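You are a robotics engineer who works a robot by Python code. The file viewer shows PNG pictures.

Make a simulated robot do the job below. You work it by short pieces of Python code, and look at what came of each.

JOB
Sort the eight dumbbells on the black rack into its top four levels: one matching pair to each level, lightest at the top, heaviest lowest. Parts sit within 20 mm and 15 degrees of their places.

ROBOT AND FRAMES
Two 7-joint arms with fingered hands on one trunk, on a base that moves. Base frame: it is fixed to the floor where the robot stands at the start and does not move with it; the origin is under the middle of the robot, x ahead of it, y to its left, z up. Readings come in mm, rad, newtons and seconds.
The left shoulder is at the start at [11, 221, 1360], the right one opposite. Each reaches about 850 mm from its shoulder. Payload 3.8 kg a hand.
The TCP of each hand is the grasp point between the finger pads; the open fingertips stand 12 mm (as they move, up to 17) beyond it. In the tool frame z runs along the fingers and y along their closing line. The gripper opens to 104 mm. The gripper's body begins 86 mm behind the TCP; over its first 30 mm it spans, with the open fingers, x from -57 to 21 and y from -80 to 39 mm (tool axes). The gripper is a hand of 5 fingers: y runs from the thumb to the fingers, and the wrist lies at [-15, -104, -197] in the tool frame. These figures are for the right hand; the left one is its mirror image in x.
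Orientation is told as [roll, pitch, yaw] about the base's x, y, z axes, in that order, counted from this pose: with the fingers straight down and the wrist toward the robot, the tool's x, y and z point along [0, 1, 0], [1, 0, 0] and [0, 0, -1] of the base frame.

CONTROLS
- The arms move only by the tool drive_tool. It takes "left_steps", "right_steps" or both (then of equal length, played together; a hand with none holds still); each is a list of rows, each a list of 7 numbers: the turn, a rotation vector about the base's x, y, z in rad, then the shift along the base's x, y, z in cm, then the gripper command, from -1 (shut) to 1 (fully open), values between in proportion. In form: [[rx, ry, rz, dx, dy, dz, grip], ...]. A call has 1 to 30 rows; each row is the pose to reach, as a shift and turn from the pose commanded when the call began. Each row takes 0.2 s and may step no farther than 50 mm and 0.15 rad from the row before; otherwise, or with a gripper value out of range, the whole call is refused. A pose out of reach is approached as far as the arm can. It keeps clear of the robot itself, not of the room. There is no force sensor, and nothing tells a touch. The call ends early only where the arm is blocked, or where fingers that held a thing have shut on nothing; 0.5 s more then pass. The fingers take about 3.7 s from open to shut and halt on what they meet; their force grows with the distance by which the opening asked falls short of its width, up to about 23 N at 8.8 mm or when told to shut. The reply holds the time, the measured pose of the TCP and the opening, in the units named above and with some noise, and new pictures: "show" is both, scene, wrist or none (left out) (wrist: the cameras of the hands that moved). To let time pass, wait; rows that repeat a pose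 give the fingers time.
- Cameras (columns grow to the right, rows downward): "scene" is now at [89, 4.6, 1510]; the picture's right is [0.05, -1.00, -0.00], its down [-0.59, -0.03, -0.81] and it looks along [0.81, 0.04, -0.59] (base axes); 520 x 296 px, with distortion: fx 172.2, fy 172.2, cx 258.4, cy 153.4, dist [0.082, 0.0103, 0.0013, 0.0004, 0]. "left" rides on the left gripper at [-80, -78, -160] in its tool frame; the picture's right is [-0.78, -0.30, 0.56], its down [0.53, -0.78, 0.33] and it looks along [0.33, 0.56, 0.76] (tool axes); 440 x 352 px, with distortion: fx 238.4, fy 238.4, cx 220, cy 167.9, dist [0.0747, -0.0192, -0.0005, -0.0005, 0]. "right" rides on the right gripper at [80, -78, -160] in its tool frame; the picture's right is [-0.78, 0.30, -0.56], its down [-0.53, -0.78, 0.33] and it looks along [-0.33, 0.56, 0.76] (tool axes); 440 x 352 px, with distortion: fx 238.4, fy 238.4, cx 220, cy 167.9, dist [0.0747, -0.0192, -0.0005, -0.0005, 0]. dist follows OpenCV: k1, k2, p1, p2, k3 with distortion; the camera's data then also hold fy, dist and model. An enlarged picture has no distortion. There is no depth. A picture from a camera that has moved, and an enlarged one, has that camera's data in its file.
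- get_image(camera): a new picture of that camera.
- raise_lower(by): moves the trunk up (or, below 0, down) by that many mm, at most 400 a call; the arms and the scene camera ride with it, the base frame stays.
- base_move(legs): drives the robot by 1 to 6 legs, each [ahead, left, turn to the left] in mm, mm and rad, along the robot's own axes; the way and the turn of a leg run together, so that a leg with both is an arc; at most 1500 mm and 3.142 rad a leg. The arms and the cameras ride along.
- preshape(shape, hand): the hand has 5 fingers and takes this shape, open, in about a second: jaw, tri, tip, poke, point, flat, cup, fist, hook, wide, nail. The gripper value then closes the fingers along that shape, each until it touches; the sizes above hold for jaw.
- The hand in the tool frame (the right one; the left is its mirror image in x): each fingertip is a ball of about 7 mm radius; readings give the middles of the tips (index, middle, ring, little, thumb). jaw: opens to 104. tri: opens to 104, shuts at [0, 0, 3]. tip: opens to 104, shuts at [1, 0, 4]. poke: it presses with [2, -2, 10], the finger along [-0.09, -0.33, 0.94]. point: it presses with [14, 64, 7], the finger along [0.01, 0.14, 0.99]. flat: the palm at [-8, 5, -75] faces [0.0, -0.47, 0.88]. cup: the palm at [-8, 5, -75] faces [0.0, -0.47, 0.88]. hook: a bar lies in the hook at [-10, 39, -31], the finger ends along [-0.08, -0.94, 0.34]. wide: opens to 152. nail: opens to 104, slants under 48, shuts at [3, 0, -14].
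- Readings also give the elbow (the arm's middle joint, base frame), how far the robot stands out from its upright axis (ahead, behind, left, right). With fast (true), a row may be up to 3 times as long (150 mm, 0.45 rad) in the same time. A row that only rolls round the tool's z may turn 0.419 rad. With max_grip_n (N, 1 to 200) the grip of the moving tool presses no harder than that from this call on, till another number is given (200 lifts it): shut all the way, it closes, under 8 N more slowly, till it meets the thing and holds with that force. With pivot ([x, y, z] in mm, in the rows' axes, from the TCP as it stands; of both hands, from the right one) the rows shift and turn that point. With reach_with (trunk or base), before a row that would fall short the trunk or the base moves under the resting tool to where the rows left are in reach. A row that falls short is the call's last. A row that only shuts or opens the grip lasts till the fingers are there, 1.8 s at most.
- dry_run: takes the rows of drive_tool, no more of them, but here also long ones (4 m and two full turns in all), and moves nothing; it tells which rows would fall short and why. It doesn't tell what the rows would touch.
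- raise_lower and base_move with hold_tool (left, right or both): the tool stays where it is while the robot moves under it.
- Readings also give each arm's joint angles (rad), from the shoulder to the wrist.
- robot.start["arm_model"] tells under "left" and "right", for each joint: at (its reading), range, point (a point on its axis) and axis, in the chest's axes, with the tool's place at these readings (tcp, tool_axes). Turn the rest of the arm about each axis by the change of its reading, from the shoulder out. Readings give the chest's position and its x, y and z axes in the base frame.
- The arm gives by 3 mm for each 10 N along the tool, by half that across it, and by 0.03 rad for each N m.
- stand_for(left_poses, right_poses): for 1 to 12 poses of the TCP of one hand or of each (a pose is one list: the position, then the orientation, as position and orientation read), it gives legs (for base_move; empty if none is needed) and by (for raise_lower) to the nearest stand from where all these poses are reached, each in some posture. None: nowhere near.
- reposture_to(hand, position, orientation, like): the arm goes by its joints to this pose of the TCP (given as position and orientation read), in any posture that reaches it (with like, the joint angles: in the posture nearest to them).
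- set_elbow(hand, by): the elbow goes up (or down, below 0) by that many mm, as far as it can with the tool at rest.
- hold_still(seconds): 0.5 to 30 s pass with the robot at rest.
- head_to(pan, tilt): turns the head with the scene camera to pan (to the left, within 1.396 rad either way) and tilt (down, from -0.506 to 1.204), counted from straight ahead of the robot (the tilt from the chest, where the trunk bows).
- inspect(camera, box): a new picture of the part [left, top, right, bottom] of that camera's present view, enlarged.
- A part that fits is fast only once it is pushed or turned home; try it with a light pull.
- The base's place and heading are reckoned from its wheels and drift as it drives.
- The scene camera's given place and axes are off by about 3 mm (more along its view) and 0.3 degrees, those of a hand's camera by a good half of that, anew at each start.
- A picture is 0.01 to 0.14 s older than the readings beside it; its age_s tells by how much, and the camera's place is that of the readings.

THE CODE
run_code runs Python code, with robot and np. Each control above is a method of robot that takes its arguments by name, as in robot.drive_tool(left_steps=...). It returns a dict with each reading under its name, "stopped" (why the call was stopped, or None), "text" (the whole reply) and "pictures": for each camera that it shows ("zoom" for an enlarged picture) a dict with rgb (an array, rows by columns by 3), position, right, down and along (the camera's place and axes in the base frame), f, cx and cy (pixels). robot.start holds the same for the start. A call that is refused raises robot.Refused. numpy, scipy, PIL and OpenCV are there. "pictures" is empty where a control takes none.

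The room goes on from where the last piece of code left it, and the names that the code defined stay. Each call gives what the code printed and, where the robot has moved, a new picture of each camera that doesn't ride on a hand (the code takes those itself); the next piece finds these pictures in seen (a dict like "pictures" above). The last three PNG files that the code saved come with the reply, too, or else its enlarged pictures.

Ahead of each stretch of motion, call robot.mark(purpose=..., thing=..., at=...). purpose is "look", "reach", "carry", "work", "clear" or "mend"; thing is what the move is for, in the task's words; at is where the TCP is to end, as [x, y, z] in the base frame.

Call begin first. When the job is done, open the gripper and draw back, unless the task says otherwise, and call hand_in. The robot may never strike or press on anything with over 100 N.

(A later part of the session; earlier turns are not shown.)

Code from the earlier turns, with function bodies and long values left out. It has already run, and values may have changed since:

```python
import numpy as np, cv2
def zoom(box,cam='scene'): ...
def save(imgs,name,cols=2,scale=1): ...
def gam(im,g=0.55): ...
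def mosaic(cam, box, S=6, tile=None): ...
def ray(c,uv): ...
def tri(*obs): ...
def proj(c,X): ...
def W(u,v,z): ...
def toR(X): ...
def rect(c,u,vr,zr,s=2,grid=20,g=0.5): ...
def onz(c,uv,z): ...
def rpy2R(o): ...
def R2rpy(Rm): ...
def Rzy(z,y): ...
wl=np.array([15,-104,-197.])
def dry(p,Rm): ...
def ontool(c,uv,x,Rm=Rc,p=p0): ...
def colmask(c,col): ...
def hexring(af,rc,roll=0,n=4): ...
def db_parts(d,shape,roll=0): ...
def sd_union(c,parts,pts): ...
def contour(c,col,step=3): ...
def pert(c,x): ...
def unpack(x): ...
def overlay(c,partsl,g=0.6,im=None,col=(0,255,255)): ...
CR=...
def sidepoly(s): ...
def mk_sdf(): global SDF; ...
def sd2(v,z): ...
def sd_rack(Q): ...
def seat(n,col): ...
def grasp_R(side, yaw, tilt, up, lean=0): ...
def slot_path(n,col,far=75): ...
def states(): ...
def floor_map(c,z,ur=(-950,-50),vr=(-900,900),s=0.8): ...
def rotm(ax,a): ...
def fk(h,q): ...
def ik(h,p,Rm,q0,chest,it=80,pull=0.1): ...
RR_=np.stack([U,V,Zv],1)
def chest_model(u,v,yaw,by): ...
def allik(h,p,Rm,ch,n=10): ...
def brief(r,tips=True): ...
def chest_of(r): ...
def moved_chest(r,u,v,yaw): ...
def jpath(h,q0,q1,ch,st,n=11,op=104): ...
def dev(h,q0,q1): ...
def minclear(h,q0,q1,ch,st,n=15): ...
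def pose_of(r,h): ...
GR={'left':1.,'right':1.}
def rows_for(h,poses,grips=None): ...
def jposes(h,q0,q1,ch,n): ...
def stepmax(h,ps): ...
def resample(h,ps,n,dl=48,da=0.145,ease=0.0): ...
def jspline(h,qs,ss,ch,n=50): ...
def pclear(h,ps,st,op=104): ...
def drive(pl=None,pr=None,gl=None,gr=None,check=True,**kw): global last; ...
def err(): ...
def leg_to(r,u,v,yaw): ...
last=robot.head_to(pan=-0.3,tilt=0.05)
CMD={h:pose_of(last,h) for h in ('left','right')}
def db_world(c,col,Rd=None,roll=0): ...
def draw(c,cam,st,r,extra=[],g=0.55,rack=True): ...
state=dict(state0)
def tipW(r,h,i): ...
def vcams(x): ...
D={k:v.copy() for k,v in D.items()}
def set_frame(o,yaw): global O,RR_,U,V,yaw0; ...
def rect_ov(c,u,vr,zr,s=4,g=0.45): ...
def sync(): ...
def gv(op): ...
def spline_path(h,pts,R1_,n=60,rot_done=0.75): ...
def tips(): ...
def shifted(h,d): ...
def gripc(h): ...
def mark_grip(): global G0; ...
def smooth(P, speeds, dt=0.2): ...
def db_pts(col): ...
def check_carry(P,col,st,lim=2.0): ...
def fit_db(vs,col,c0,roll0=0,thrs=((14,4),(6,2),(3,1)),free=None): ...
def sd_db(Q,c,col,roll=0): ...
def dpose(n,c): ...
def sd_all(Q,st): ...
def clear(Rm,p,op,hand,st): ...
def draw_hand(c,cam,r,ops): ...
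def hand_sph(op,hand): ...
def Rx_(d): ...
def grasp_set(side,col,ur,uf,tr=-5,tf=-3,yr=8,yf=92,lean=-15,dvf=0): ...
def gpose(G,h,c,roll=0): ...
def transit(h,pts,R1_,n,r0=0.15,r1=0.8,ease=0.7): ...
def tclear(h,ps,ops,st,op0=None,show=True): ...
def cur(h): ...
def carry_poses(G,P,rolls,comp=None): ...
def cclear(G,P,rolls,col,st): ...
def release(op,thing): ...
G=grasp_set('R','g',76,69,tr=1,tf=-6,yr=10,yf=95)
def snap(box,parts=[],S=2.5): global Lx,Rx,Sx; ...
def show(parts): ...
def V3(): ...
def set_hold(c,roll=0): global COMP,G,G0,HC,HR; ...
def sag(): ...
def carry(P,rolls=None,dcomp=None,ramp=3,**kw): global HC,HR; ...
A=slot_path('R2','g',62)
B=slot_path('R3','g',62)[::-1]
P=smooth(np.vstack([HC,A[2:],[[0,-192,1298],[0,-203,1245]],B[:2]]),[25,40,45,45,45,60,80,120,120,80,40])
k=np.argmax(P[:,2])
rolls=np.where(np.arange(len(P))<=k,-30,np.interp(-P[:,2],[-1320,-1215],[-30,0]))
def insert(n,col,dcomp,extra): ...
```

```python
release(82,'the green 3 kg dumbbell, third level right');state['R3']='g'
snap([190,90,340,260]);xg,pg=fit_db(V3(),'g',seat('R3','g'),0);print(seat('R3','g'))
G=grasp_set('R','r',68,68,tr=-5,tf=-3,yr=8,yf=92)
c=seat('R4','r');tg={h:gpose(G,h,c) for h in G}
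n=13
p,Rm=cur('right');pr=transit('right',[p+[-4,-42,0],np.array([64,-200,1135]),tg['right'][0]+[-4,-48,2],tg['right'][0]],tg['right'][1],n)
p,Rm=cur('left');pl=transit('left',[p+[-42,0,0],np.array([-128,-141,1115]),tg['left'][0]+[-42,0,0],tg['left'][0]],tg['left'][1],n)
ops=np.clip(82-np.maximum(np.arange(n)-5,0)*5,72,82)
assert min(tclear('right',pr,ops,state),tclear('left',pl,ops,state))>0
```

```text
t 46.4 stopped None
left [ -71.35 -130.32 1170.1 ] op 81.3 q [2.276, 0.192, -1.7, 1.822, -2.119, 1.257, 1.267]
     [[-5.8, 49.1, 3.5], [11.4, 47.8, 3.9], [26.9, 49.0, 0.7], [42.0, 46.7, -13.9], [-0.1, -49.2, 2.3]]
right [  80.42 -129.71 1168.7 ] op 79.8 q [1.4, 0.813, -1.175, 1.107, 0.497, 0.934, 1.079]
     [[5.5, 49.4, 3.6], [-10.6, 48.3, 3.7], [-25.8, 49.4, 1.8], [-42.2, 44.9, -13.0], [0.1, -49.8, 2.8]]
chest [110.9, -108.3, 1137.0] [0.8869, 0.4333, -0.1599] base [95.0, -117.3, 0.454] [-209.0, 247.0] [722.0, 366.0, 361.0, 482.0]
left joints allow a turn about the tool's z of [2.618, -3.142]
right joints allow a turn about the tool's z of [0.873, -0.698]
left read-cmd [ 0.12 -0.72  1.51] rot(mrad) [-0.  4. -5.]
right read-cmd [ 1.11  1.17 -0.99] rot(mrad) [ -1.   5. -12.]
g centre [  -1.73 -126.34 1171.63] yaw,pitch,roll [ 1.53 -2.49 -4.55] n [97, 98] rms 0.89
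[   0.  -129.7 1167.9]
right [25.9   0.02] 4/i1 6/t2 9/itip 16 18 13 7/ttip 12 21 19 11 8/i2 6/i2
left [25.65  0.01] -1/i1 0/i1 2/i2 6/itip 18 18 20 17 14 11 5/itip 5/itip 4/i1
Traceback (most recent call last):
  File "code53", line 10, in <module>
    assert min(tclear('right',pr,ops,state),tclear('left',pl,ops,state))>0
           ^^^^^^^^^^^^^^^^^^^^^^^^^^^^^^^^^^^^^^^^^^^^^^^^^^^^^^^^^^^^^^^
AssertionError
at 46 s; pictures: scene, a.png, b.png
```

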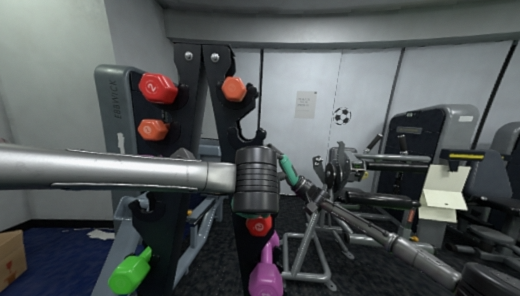

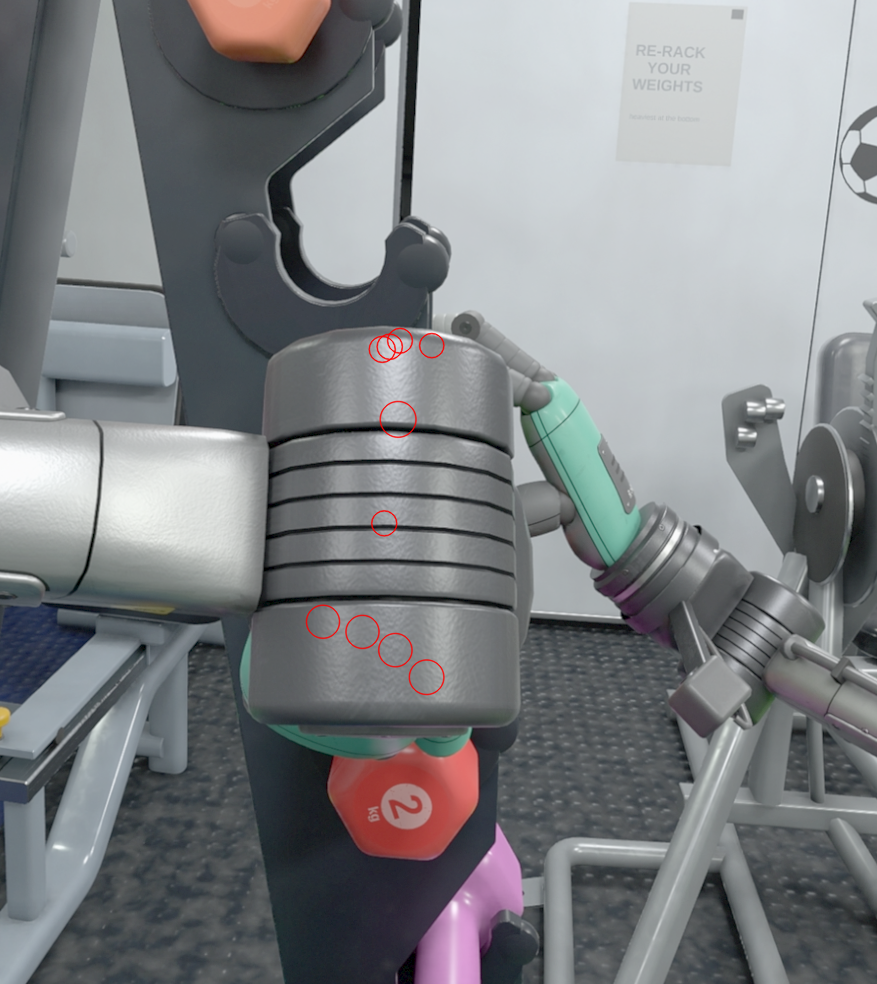

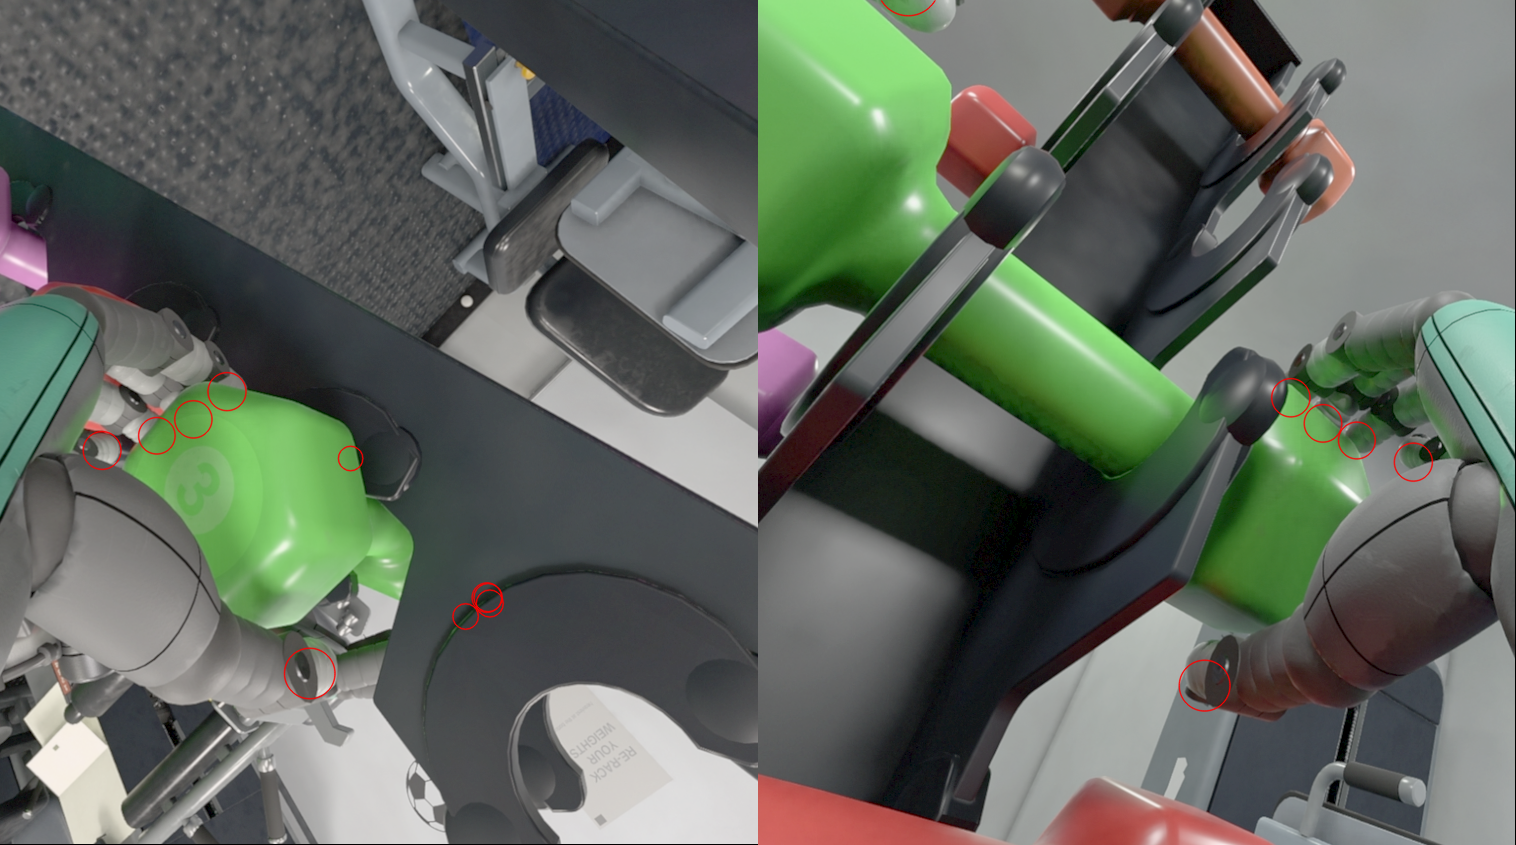

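```python
p,Rm=cur('right');pr=transit('right',[p+[-4,-44,0],np.array([64,-206,1135]),tg['right'][0]+[-4,-50,2],tg['right'][0]+[0,0,0.5]],tg['right'][1],n)
p,Rm=cur('left');pl=transit('left',[p+[-3,0,-3],p+[-42,0,-4],np.array([-128,-141,1115]),tg['left'][0]+[-42,0,-1.5],tg['left'][0]+[0,0,-1]],tg['left'][1],n)
ops=np.clip(82-np.maximum(np.arange(n)-5,0)*5,74,82)
assert min(tclear('right',pr,ops,state),tclear('left',pl,ops,state))>-0.5
robot.mark(purpose='reach',thing='the red 2 kg dumbbell on the right',at=list(W(*tg['right'][0])))
g=[gv(82)]*5+[gv(74)]*(n-5)
drive(pl,pr,g,g);brief(last,False);err()
def shut(tg):
    d={h:tg[h][0]-toR(last[h+'_position']) for h in tg};print('trim',d)
    assert max(np.abs(v).max() for v in d.values())<5
    drive([shifted('left',d['left'])]*2,[shifted('right',d['right'])]*2,[GR['left'],-1],[GR['right'],-1],check=False);brief(last);err();tips()
shut(tg)
snap([190,130,340,280],db_world(seat('R4','r'),'r')+db_world(seat('R3','g'),'g'))
```

```text
right [27.09  0.02] 4/i1 6/t2 9/itip 17 21 19 11 14 21 20 11 8/ttip 7/i2
left [25.46  0.01] -0/i1 3/i1 5/i2 8/itip 16 18 20 17 15 12 7/ttip 6/t2 6/i1
t 49.5 stopped None
left [ -70.82 -151.48 1061.7 ] op 75.9 q [2.155, 0.037, -1.848, 1.801, -2.253, 1.288, 1.478]
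right [  66.61 -156.33 1064.8 ] op 72.9 q [1.21, 0.712, -1.171, 0.894, 0.56, 1.285, 0.976]
chest [111.0, -108.4, 1136.7] [0.8869, 0.4333, -0.1602] base [95.0, -117.3, 0.454] [-209.0, 247.0] [699.0, 366.0, 361.0, 456.0]
left joints allow a turn about the tool's z of [2.094, -3.316]
right joints allow a turn about the tool's z of [1.396, -0.349]
left read-cmd [0.17 0.19 0.22] rot(mrad) [-3. -3. -1.]
right read-cmd [-0.84 -0.6   2.01] rot(mrad) [ 3. -4.  7.]
trim {'right': array([ 0.84,  0.6 , -2.51]), 'left': array([-0.17, -0.19,  0.78])}
t 51.6 stopped None
left [ -70.2  -151.35 1063.3 ] op 48.5 q [2.157, 0.037, -1.847, 1.799, -2.25, 1.288, 1.477]
     [[-6.6, 34.1, 3.5], [10.7, 31.1, 3.2], [27.2, 26.5, 1.5], [43.1, 28.1, -11.9], [-0.2, -33.2, 2.5]]
right [  67.67 -155.84 1061.8 ] op 46.3 q [1.21, 0.702, -1.171, 0.878, 0.557, 1.292, 0.976]
     [[5.8, 32.0, 4.6], [-11.1, 31.9, 4.1], [-28.1, 27.2, -0.3], [-41.5, 27.9, -12.4], [0.5, -32.4, 3.7]]
chest [111.1, -108.4, 1136.7] [0.8869, 0.4333, -0.1603] base [95.0, -117.3, 0.454] [-209.0, 247.0] [703.0, 366.0, 361.0, 453.0]
left joints allow a turn about the tool's z of [2.094, -3.316]
right joints allow a turn about the tool's z of [1.396, -0.349]
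left read-cmd [0.97 0.52 1.03] rot(mrad) [-3. -3. -1.]
right read-cmd [-0.61 -0.71  1.52] rot(mrad) [ 1. -4.  5.]
left 48.5 [[-64.4, -136.4, 1032.3], [-65.3, -153.9, 1030.7], [-67.6, -171.0, 1030.8], [-81.2, -185.4, 1024.5], [-69.8, -159.7, 1095.5]]
right 46.3 [[62.0, -153.3, 1094.1], [78.7, -156.1, 1094.0], [95.0, -162.3, 1089.0], [106.7, -176.1, 1088.7], [68.2, -149.3, 1029.9]]
at 52 s; pictures: scene, a.png, b.png
```

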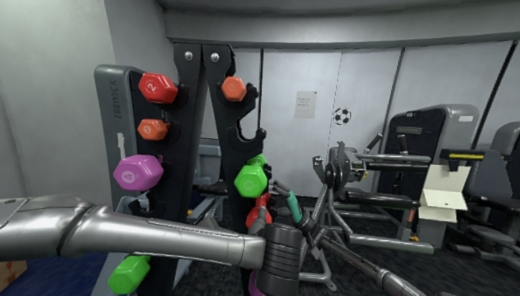

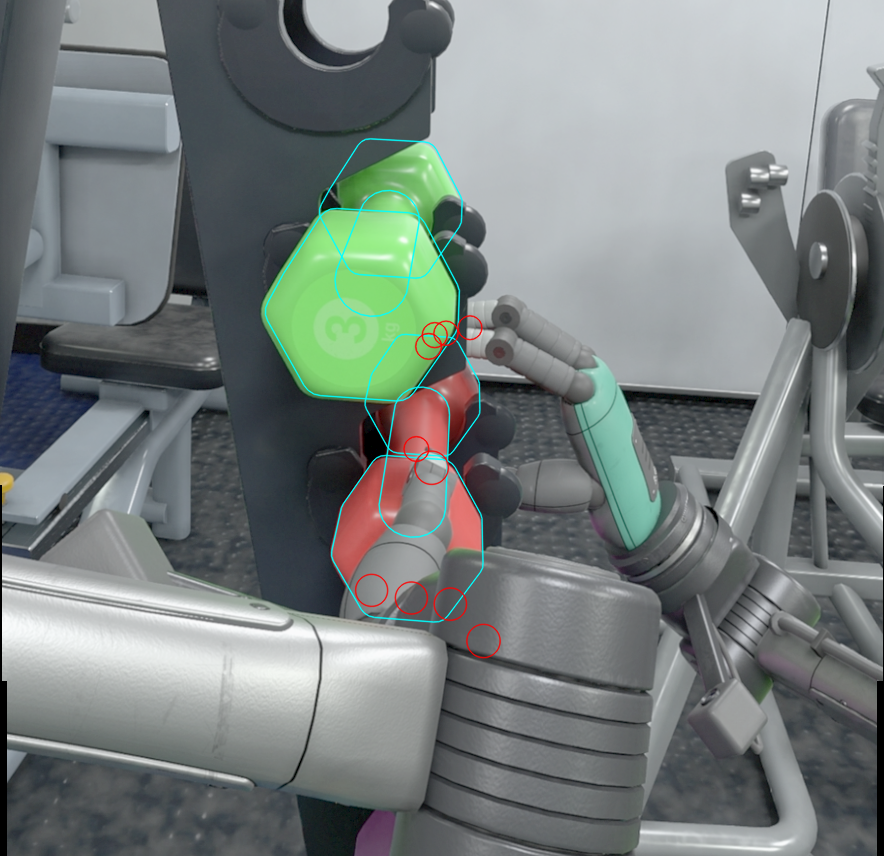

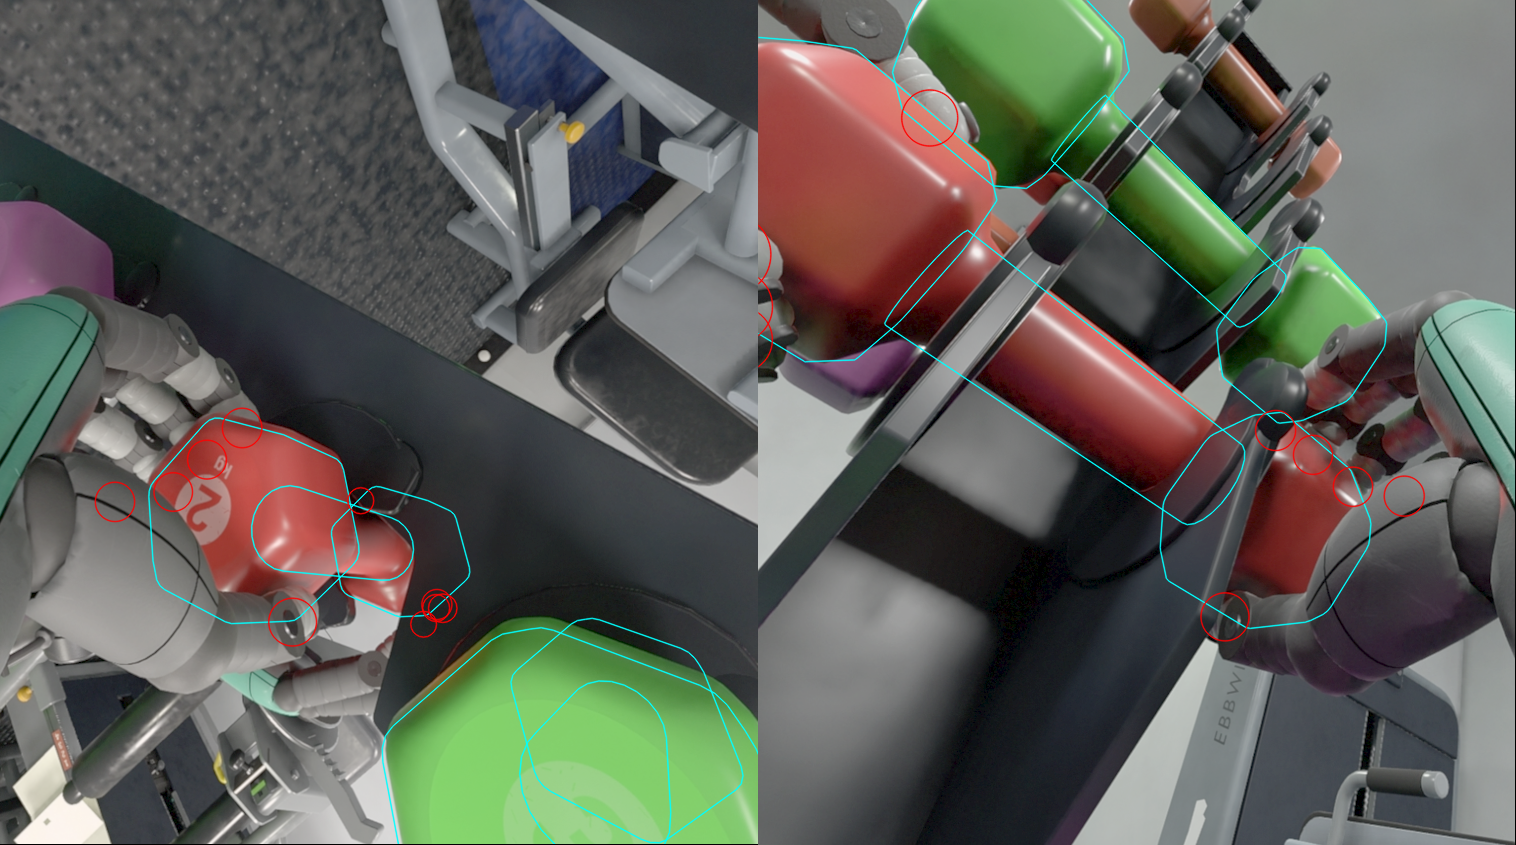

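```python
set_hold(seat('R4','r'));state.pop('R4')
A=slot_path('R4','r',60);B=slot_path('R2','r',62)[::-1]
P=smooth(np.vstack([A,[[0,-224,1150],[0,-214,1230],[0,-195,1300]],B[:2]]),[15,40,45,45,45,50,60,80,130,170,120,75,40]);print(len(P))
assert cclear(G,P,0,'r',state)>4
robot.mark(purpose='carry',thing='the red 2 kg dumbbell to the second level, right',at=list(W(*gpose(G,'right',seat('R2','r'))[0])))
carry(P,dcomp={'left':[0,0,2],'right':[0,0,3]},ramp=2);brief(last);err();sg_=sag()
snap([190,65,340,200],db_world(HC,'r')+db_world(seat('R3','g'),'g'))
```

```text
20
left (np.float64(9.699308917548713), 't1', [0.0, -158.0, 1087.0])
right (np.float64(11.801851892847338), 'itip', [0.0, -162.0, 1092.0])
heads (np.float64(11.028964851252603), [0.0, -171.0, 1100.0])
handle [ 3.  6.  6.  6.  6.  6.  7. 12. 20. 30. 36. 30. 30. 45. 40. 30. 28. 27. 21. 14.]
t 56.1 stopped None
left [ -67.77 -151.2  1318.5 ] op 47.8 q [2.478, 0.031, -1.522, 1.393, -1.787, 1.403, 0.932]
     [[-6.4, 37.3, 3.8], [10.7, 34.6, 4.4], [28.0, 26.6, 0.2], [43.1, 28.1, -11.9], [-0.2, -31.8, 2.9]]
right [  71.34 -156.32 1318.7 ] op 45.1 q [1.62, 0.826, -1.136, 1.098, 0.506, 0.874, 1.276]
     [[6.2, 29.0, 3.9], [-11.0, 30.2, 3.3], [-27.1, 24.8, 0.0], [-41.5, 27.9, -12.4], [0.3, -35.4, 3.1]]
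chest [113.3, -107.6, 1135.7] [0.8864, 0.4331, -0.1637] base [95.0, -117.2, 0.454] [-209.0, 247.0] [706.0, 366.0, 361.0, 485.0]
left joints allow a turn about the tool's z of [1.222, -2.618]
right joints allow a turn about the tool's z of [3.491, -0.524]
left read-cmd [ 3.4   1.73 -1.46] rot(mrad) [3. 0. 1.]
right read-cmd [ 3.06 -0.14 -0.28] rot(mrad) [ 4. -5.  8.]
sag {'left': array([ 3.14,  1.76, -2.78]), 'right': array([ 3.59,  0.16, -1.51])}
at 56 s; pictures: scene, a.png, b.png
```

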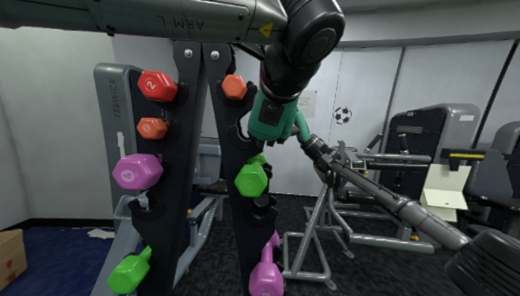

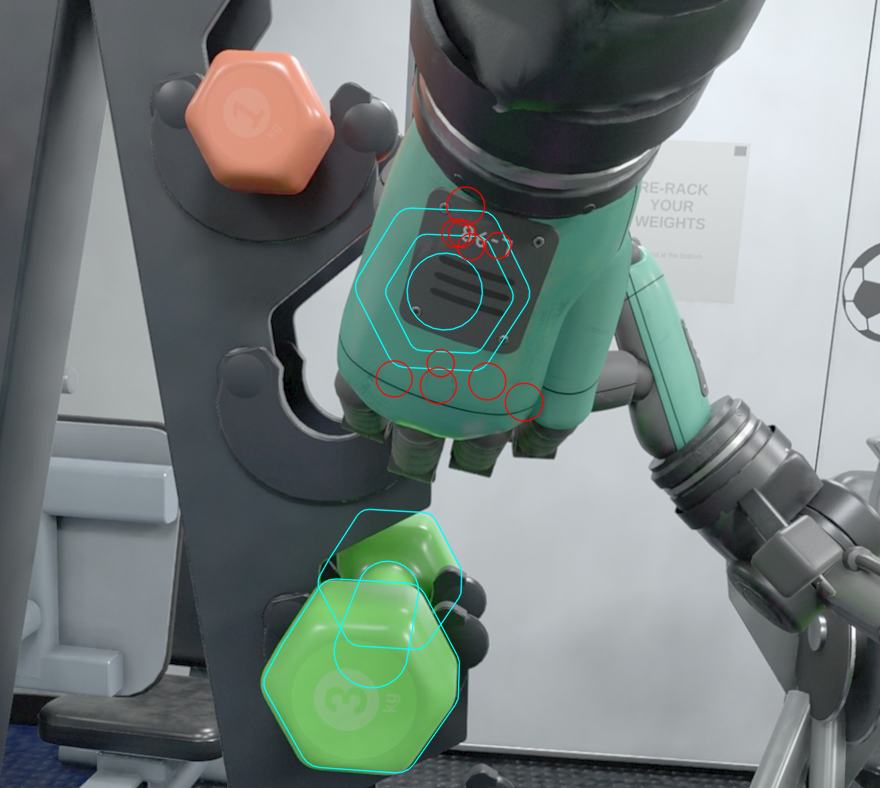

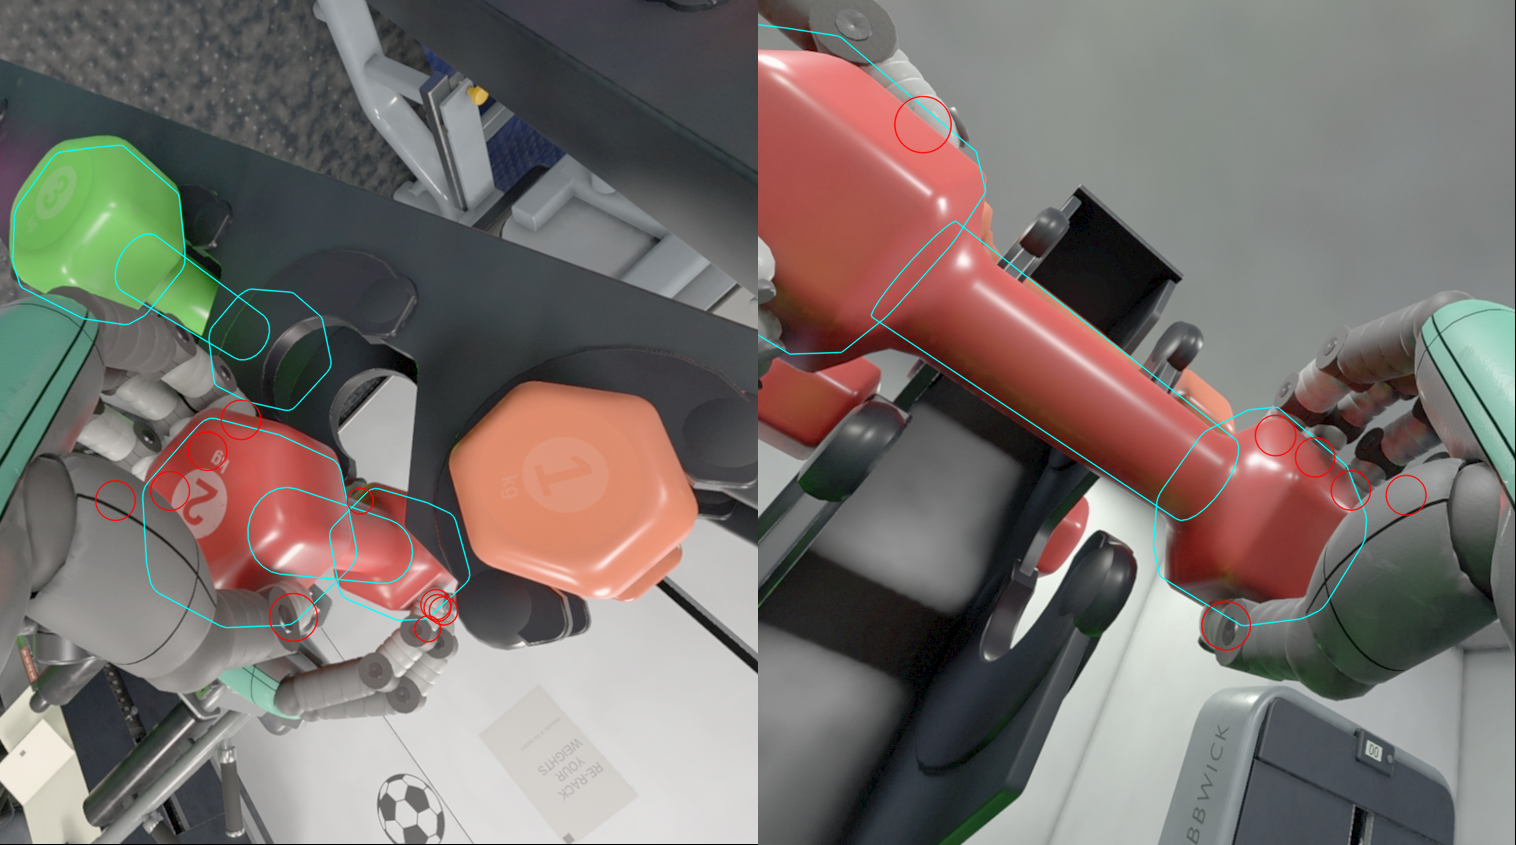

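```python
insert('R2','r',{h:-0.9*sg_[h] for h in sg_},3)
```

```text
left (np.float64(10.975559542366348), 'r1', [0.0, -108.0, 1270.0])
right (np.float64(8.774079936917772), 't1', [0.0, -108.0, 1270.0])
heads (np.float64(24.288292725103833), [0.0, -125.0, 1308.0])
handle [11.  7.  6.  6.  6.  6.  6.  1. -3.]
t 58.3 stopped None
left [ -72.79 -109.26 1273.7 ] op 47.9 q [2.412, 0.194, -1.574, 1.621, -1.862, 1.36, 1.014]
     [[-5.8, 35.6, 4.4], [11.3, 33.7, 3.2], [27.2, 27.2, -0.1], [43.1, 28.1, -11.9], [-0.6, -32.3, 2.4]]
right [  66.17 -112.85 1273.4 ] op 44.8 q [1.531, 0.756, -1.136, 1.115, 0.552, 0.874, 1.133]
     [[6.8, 30.3, 3.3], [-11.9, 30.8, 4.1], [-28.3, 24.8, 0.3], [-41.5, 27.9, -12.4], [0.2, -34.8, 2.9]]
chest [111.8, -109.9, 1135.7] [0.8867, 0.4333, -0.1616] base [95.0, -117.3, 0.454] [-209.0, 247.0] [716.0, 366.0, 361.0, 472.0]
left joints allow a turn about the tool's z of [1.92, -2.967]
right joints allow a turn about the tool's z of [3.665, -0.698]
left read-cmd [1.21 0.25 0.4 ] rot(mrad) [ 3. -3.  1.]
right read-cmd [ 1.12 -1.53  2.23] rot(mrad) [ 4. -4.  8.]
sag {'left': array([-2.32, -1.62,  2.41]), 'right': array([-1.47, -1.52,  3.12])}
at 58 s; pictures: scene
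```

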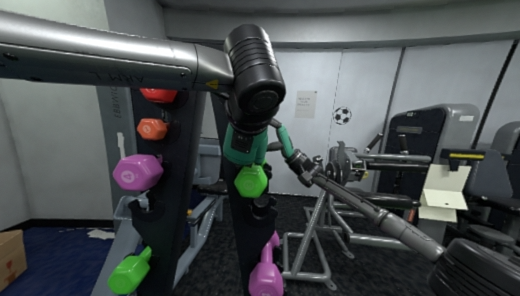

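```python
def rel_clear(op,st):
    o={h:clear(RR_.T@pose_of(last,h)[1],toR(last[h+'_position']),op,h,st)[:2] for h in CMD};print(op,o);return min(v[0] for v in o.values())
assert rel_clear(68,state)>1.5
release(68,'the red 2 kg dumbbell, second level right');state['R2']='r'
n=9
G=grasp_set('R','p',80,72,tr=-7,tf=-7,yr=10,yf=92)
c=seat('R5','p');tg={h:gpose(G,h,c) for h in G}
p,Rm=cur('right');pr=transit('right',[p+[-3,-40,2],np.array([66,-215,1255]),np.array([70,-248,1205])],tg['right'][1],n,0.3,1)
p,Rm=cur('left');pl=transit('left',[p+[-3,0,-1],p+[-38,0,-2],np.array([-128,-120,1250]),np.array([-136,-150,1205])],tg['left'][1],n,0.3,1)
assert min(tclear('right',pr,68,state),tclear('left',pl,68,state))>-0.5
robot.mark(purpose='clear',thing='the red 2 kg dumbbell, second level right',at=list(pr[-1][0]))
drive(pl,pr);brief(last,False);err()
snap([190,65,340,296],sum([db_world(seat(n_,state[n_]),state[n_]) for n_ in ('R1','R2','R3','R5')],[]))
```

```text
68 {'left': (np.float64(11.817675646535196), 'l2'), 'right': (np.float64(12.674346884623862), 't1')}
t 59.8 stopped None
left [ -73.79 -109.16 1272.5 ] op 68.4 q [2.41, 0.195, -1.576, 1.627, -1.866, 1.356, 1.019]
     [[-6.1, 42.6, 4.6], [11.6, 41.0, 3.9], [26.7, 41.2, -0.1], [43.0, 43.0, -13.3], [0.2, -42.2, 2.6]]
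right [  65.65 -114.01 1272.3 ] op 69.6 q [1.525, 0.754, -1.134, 1.115, 0.553, 0.876, 1.127]
     [[6.5, 40.8, 3.7], [-11.3, 41.3, 4.3], [-28.6, 42.4, 0.7], [-41.8, 42.4, -12.7], [-0.1, -42.4, 3.0]]
chest [111.1, -109.4, 1136.0] [0.8869, 0.4333, -0.1605] base [94.9, -117.3, 0.454] [-209.0, 247.0] [713.0, 366.0, 361.0, 472.0]
left joints allow a turn about the tool's z of [1.92, -2.967]
right joints allow a turn about the tool's z of [3.665, -0.698]
left read-cmd [ 0.21  0.35 -0.8 ] rot(mrad) [ 2. -5.  1.]
right read-cmd [ 0.6  -2.68  1.13] rot(mrad) [ 8. -7.  9.]
right [25.11  0.01] 4/ttip 4/ttip 15 25 38 49 52 57 62
left [19.72  0.01] 3/itip 4/ttip 6/itip 15 16 17 20 21 21
t 62.8 stopped None
left [-136.01 -149.98 1203.9 ] op 68.4 q [2.419, 0.164, -1.625, 1.936, -1.991, 1.419, 1.381]
right [  69.06 -245.55 1204.6 ] op 69.6 q [1.321, 1.009, -1.073, 1.159, 0.599, 1.107, 1.145]
chest [111.1, -109.5, 1136.1] [0.8869, 0.4333, -0.1603] base [95.0, -117.3, 0.454] [-209.0, 247.0] [670.0, 366.0, 361.0, 516.0]
left joints allow a turn about the tool's z of [1.047, -2.793]
right joints allow a turn about the tool's z of [1.396, -0.873]
left read-cmd [-0.01  0.02 -1.1 ] rot(mrad) [-1.  4.  4.]
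right read-cmd [-0.94  2.45 -0.4 ] rot(mrad) [-5.  2. -2.]
at 63 s; pictures: scene, a.png, b.png
```

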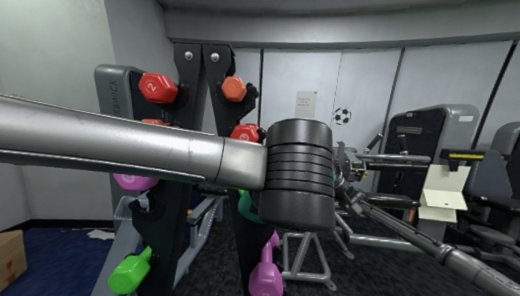

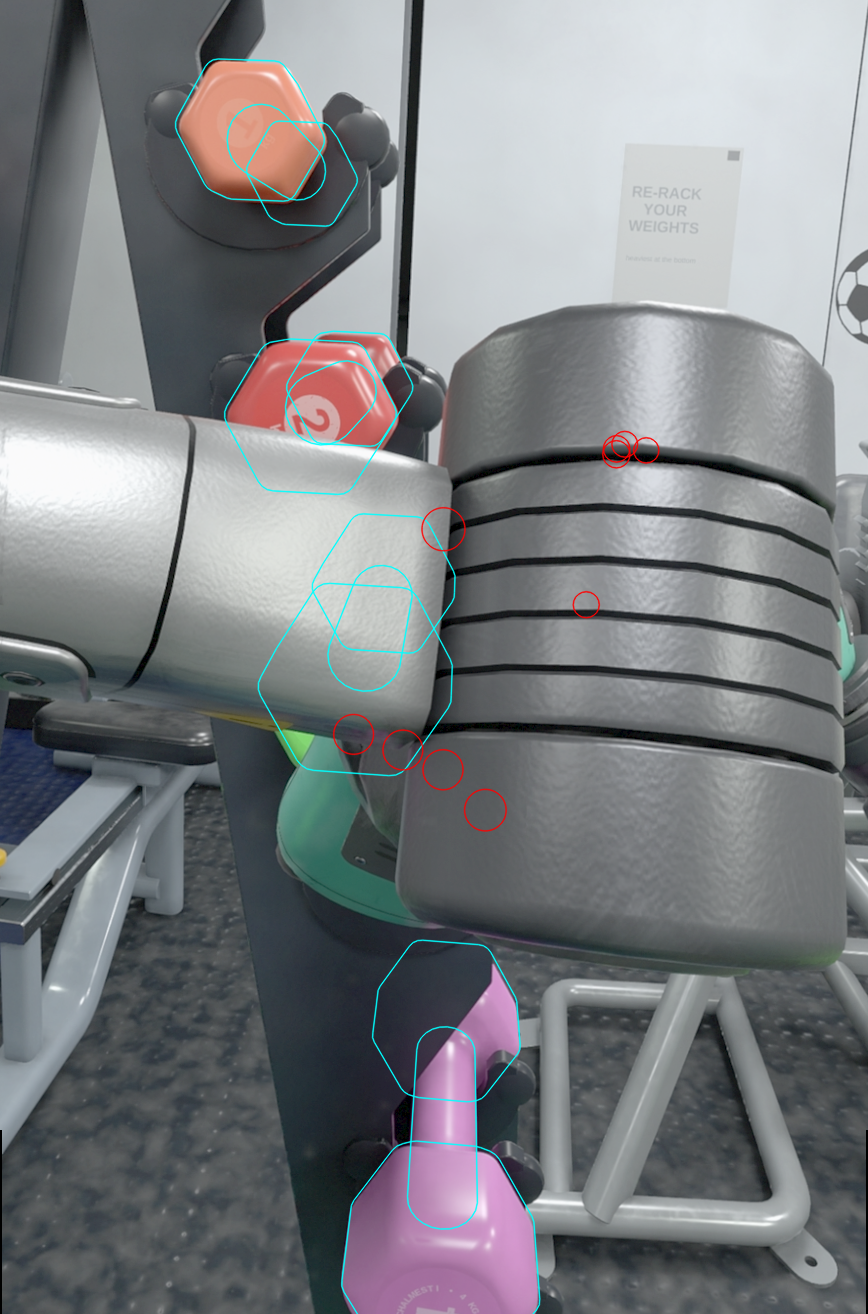

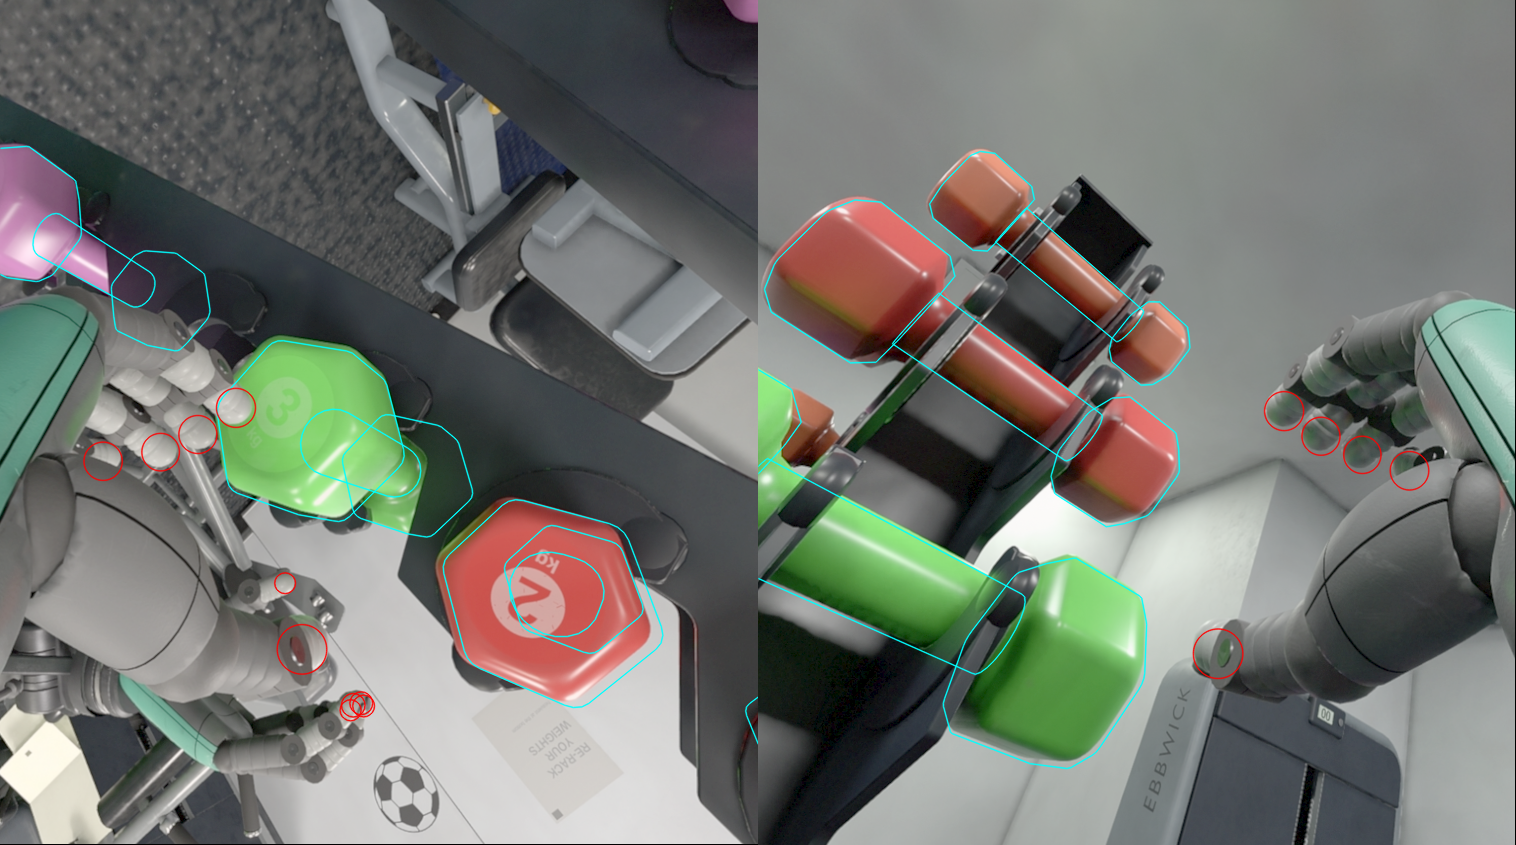

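```python
robot.mark(purpose='reach',thing='the purple 4 kg dumbbell on the right',at=list(W(*tg['right'][0])))
pr=transit('right',[[70,-262,1066]],tg['right'][1],6);pl=transit('left',[[-142,-175,1066]],tg['left'][1],6)
assert min(tclear('right',pr,98,state),tclear('left',pl,98,state))>10
drive(pl,pr,gv(102),gv(98))
last=robot.raise_lower(by=-170);brief(last,False);sync()
snap([190,90,380,296],sum([db_world(seat(n_,state[n_]),state[n_]) for n_ in ('R3','R5')],[]))
```

```text
right [30.53  0.  ] 67 59 50 51 59 61
left [30.89  0.  ] 20 22 37 38 39 47
t 67.7 stopped None
left [-142.95 -174.4   898.2 ] op 102.4 q [2.211, -0.051, -1.494, 2.129, -2.388, 1.897, 1.517]
right [  68.79 -260.81  898.3 ] op 95.0 q [0.883, 1.07, -0.461, 1.436, 0.428, 1.161, 1.084]
chest [180.8, -75.7, 939.9] [0.8096, 0.3955, -0.4338] base [94.8, -117.3, 0.454] [-39.0, 417.0] [661.0, 366.0, 361.0, 537.0]
at 68 s; pictures: scene, a.png, b.png
```

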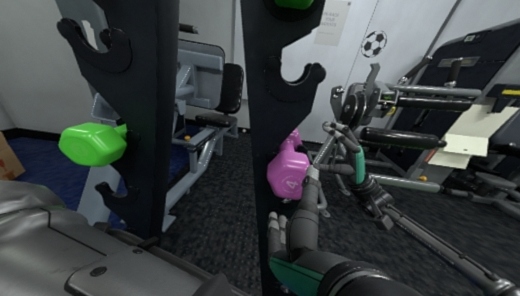

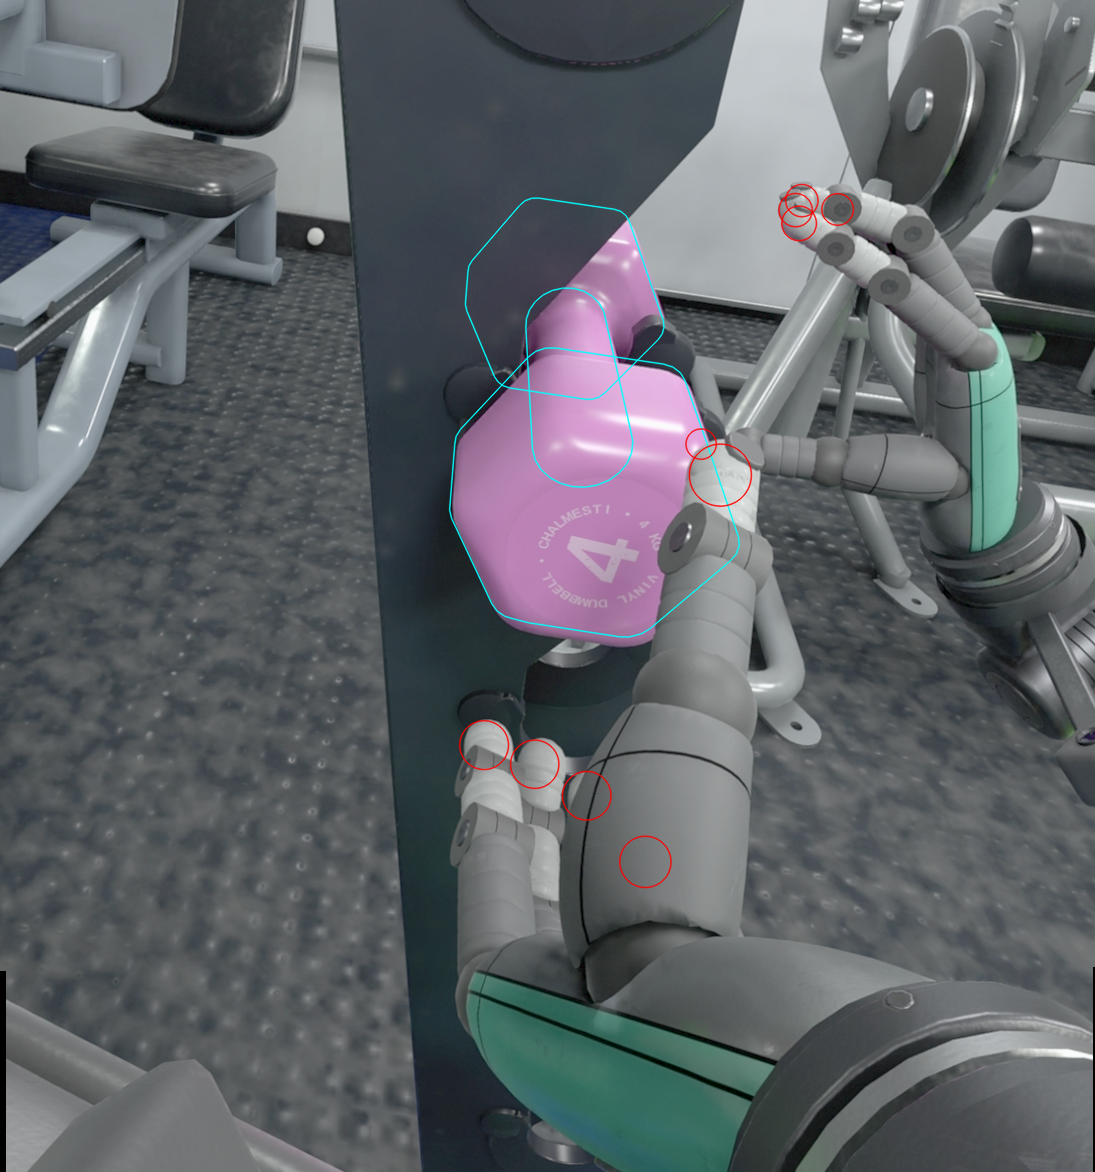

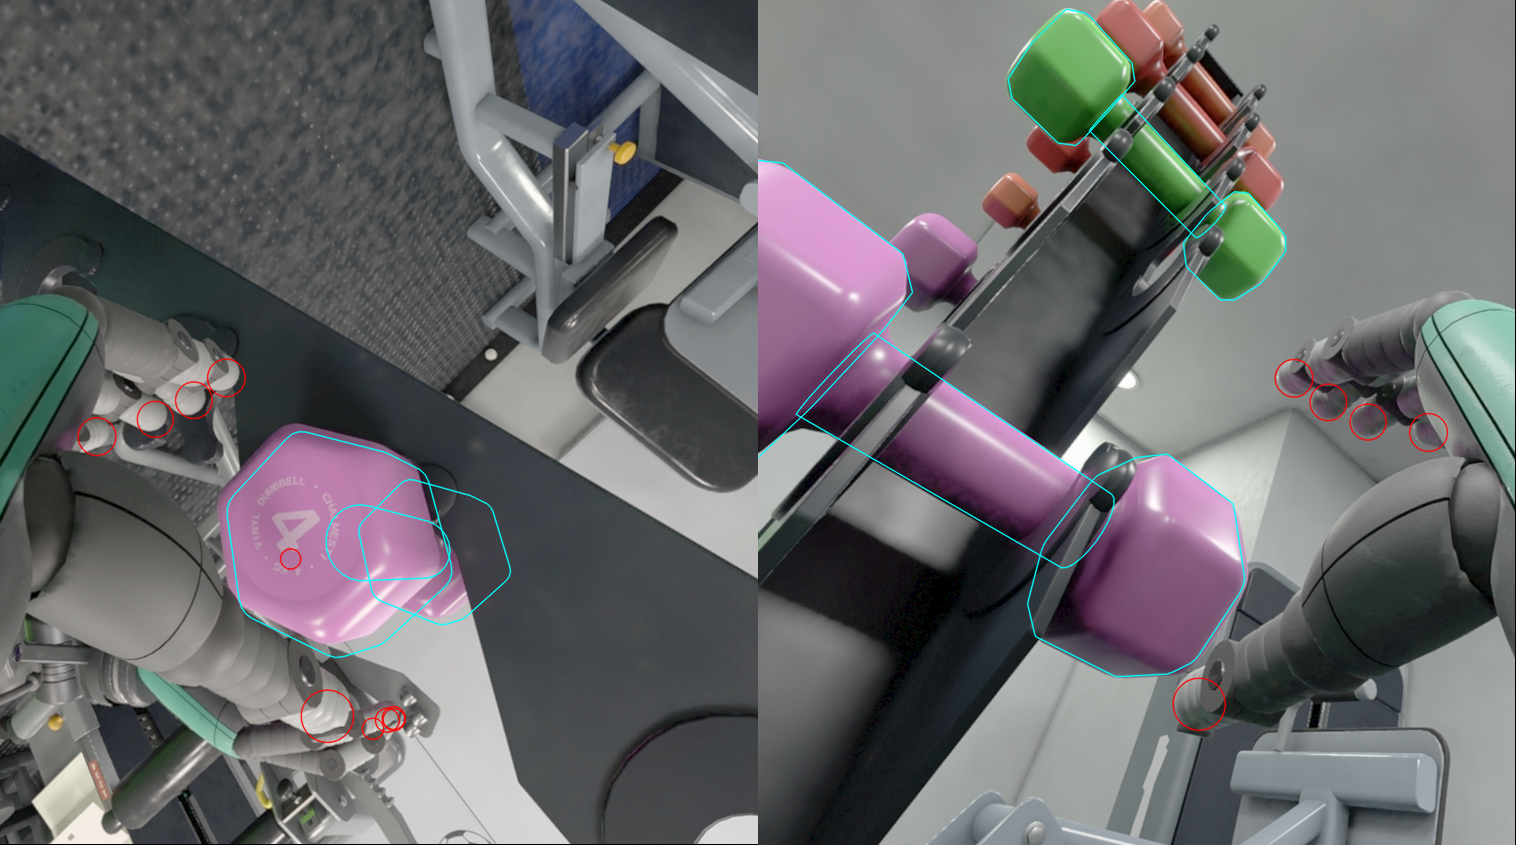

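```python
print(toR(Sx['position']))
xp,pp=fit_db([(Sx,'scene'),(Rx,'right')],'p',seat('R5','p'),0);print(seat('R5','p'))
st={k:v for k,v in state.items() if k!='R5'}
A=slot_path('R5','p',48);B=slot_path('R4','p',60)[::-1]
P=smooth(np.vstack([A[:5],[[0,-206,950],[0,-222,995],[0,-231,1055],[0,-226,1098]],B[:-1],B[-1]-[0,0,5]]),[15,40,45,45,50,70,100,110,80,55,45,45,45,45,45,40,20]);print(len(P))
cclear(G,P,0,'p',st)
cp=carry_poses(G,P,0)
print(robot.dry_run(left_steps=rows_for('left',cp['left']),right_steps=rows_for('right',cp['right']))['text'])
q=last['left_joint angles']
for p,Rm in cp['left'][::3]:
    q,e,m,el=ik('left',p,Rm,q,chest_of(last),pull=0.0);w=p+Rm@wl;print(toR(p).round(),q,round(e),toR(w).round(),np.linalg.norm(w-Sx['position']).round())
```

```text
[-343.95 -120.16 1072.6 ]
p centre [  -0.89 -179.18  899.38] yaw,pitch,roll [-0.26  0.23 -0.35] n [175, 192] rms 0.91
[   0.   -177.15  900.8 ]
27
right (np.float64(7.0933936151786625), 'itip', [0.0, -157.0, 1086.0])
left (np.float64(9.538402697272602), 't2', [0.0, -157.0, 1086.0])
heads (np.float64(-0.3928561266299937), [0.0, -170.0, 1099.0])
handle [ 4.  4.  4.  5.  4.  9. 19. 20. 16. 14. 17. 18. 13. 15. 21. 23. 18. 12.  7.  5.  4.  5.  5.  4.  4. -1. -5.]
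every row is in reach
left fingertips at the last pose, as now bent (base frame): [[647.0, 3.0, 1004.0], [650.0, -13.0, 999.0], [648.0, -29.0, 994.0], [632.0, -46.0, 993.0], [635.0, -33.0, 1113.0]]
right fingertips at the last pose, as now bent (base frame): [[786.0, -8.0, 1113.0], [803.0, -9.0, 1113.0], [819.0, -14.0, 1113.0], [833.0, -33.0, 1109.0], [792.0, 4.0, 1000.0]]
[ -75. -178.  905.] [ 2.22 -0.04 -1.52  1.93 -2.43  1.73  1.39] 0 [-284. -212.  976.] 146.0
[ -75. -186.  928.] [ 2.25 -0.07 -1.47  1.89 -2.39  1.74  1.36] 0 [-284. -220. 1000.] 138.0
[ -75. -208.  954.] [ 2.29 -0.14 -1.42  1.8  -2.36  1.76  1.32] 0 [-284. -242. 1026.] 144.0
[ -75. -224. 1004.] [ 2.36 -0.2  -1.32  1.69 -2.3   1.78  1.24] 0 [-284. -258. 1076.] 151.0
[ -75. -231. 1067.] [ 2.46 -0.24 -1.21  1.54 -2.24  1.8   1.13] 0 [-284. -265. 1139.] 170.0
[ -75. -214. 1111.] [ 2.52 -0.21 -1.14  1.48 -2.2   1.81  1.04] 0 [-284. -248. 1183.] 179.0
[ -75. -186. 1106.] [ 2.48 -0.12 -1.14  1.58 -2.2   1.82  1.04] 0 [-284. -220. 1178.] 157.0
[ -75. -163. 1093.] [ 2.44 -0.04 -1.15  1.68 -2.21  1.82  1.05] 0 [-284. -197. 1165.] 135.0
[ -75. -153. 1070.] [ 2.39  0.   -1.18  1.76 -2.23  1.81  1.08] 0 [-284. -187. 1142.] 113.0
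at 68 s; pictures: scene
```

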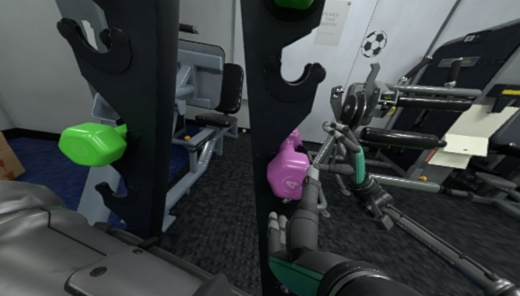

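```python
B_=db_pts('p')
def lip_path(n,col,rad,far=60):
    v,z=CR[n];sg=1 if n[0]=='L' else -1;rh=D[col][3]
    P=slot_path(n,col,far)
    for i in range(2,7):   # move toward the lip
        d=np.array([sg*(v+31),z+3])-P[i,1:];P[i,1:]+=d/np.linalg.norm(d)*rad*(1 if i<6 else 0.5)
    return P
for rad in (0,1.5):
  Pp=smooth(lip_path('R4','p',rad),[10]*8)
  for r_ in (-30,-20,-10,0,10,15,20,30):
    hd=min(sd_all(B_@Rx_(r_).T+c_,st).min() for c_ in Pp)
    print(rad,r_,round(hd,1),[(round(v[0],1),v[1]) for v in [clear(gpose(G,h,0,r_)[1],Pp+gpose(G,h,0,r_)[0],73,h,st) for h in G]],round(np.sort(sd2(Pp[6:,1],Pp[6:,2]))[0]-D['p'][3],1))
```

```text
0 -30 3.9 [(np.float64(-7.6), 'itip'), (np.float64(-8.2), 't2')] 3.9
0 -20 1.8 [(np.float64(-4.6), 'itip'), (np.float64(-3.8), 't2')] 3.9
0 -10 -0.1 [(np.float64(0.4), 'itip'), (np.float64(2.4), 't2')] 3.9
0 0 -0.5 [(np.float64(7.0), 'itip'), (np.float64(9.4), 't2')] 3.9
0 10 0.4 [(np.float64(14.2), 'itip'), (np.float64(16.7), 't2')] 3.9
0 15 1.4 [(np.float64(16.0), 'cam'), (np.float64(20.5), 't2')] 3.9
0 20 2.6 [(np.float64(0.6), 'cam'), (np.float64(22.7), 'mtip')] 3.9
0 30 3.9 [(np.float64(-29.0), 'cam'), (np.float64(22.7), 'mtip')] 3.9
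1.5 -30 5.4 [(np.float64(-6.2), 'itip'), (np.float64(-7.0), 't2')] 2.4
1.5 -20 3.3 [(np.float64(-3.3), 'itip'), (np.float64(-2.4), 't2')] 2.4
1.5 -10 1.4 [(np.float64(2.0), 'itip'), (np.float64(4.0), 't2')] 2.4
1.5 0 1.0 [(np.float64(8.6), 'itip'), (np.float64(11.0), 't2')] 2.4
1.5 10 1.8 [(np.float64(15.8), 'itip'), (np.float64(18.3), 't2')] 2.4
1.5 15 2.8 [(np.float64(16.0), 'cam'), (np.float64(22.0), 't2')] 2.4
1.5 20 4.2 [(np.float64(0.5), 'cam'), (np.float64(22.7), 'mtip')] 2.4
1.5 30 5.4 [(np.float64(-29.1), 'cam'), (np.float64(22.7), 'mtip')] 2.4
at 68 s; pictures: none, as the robot has not moved
```

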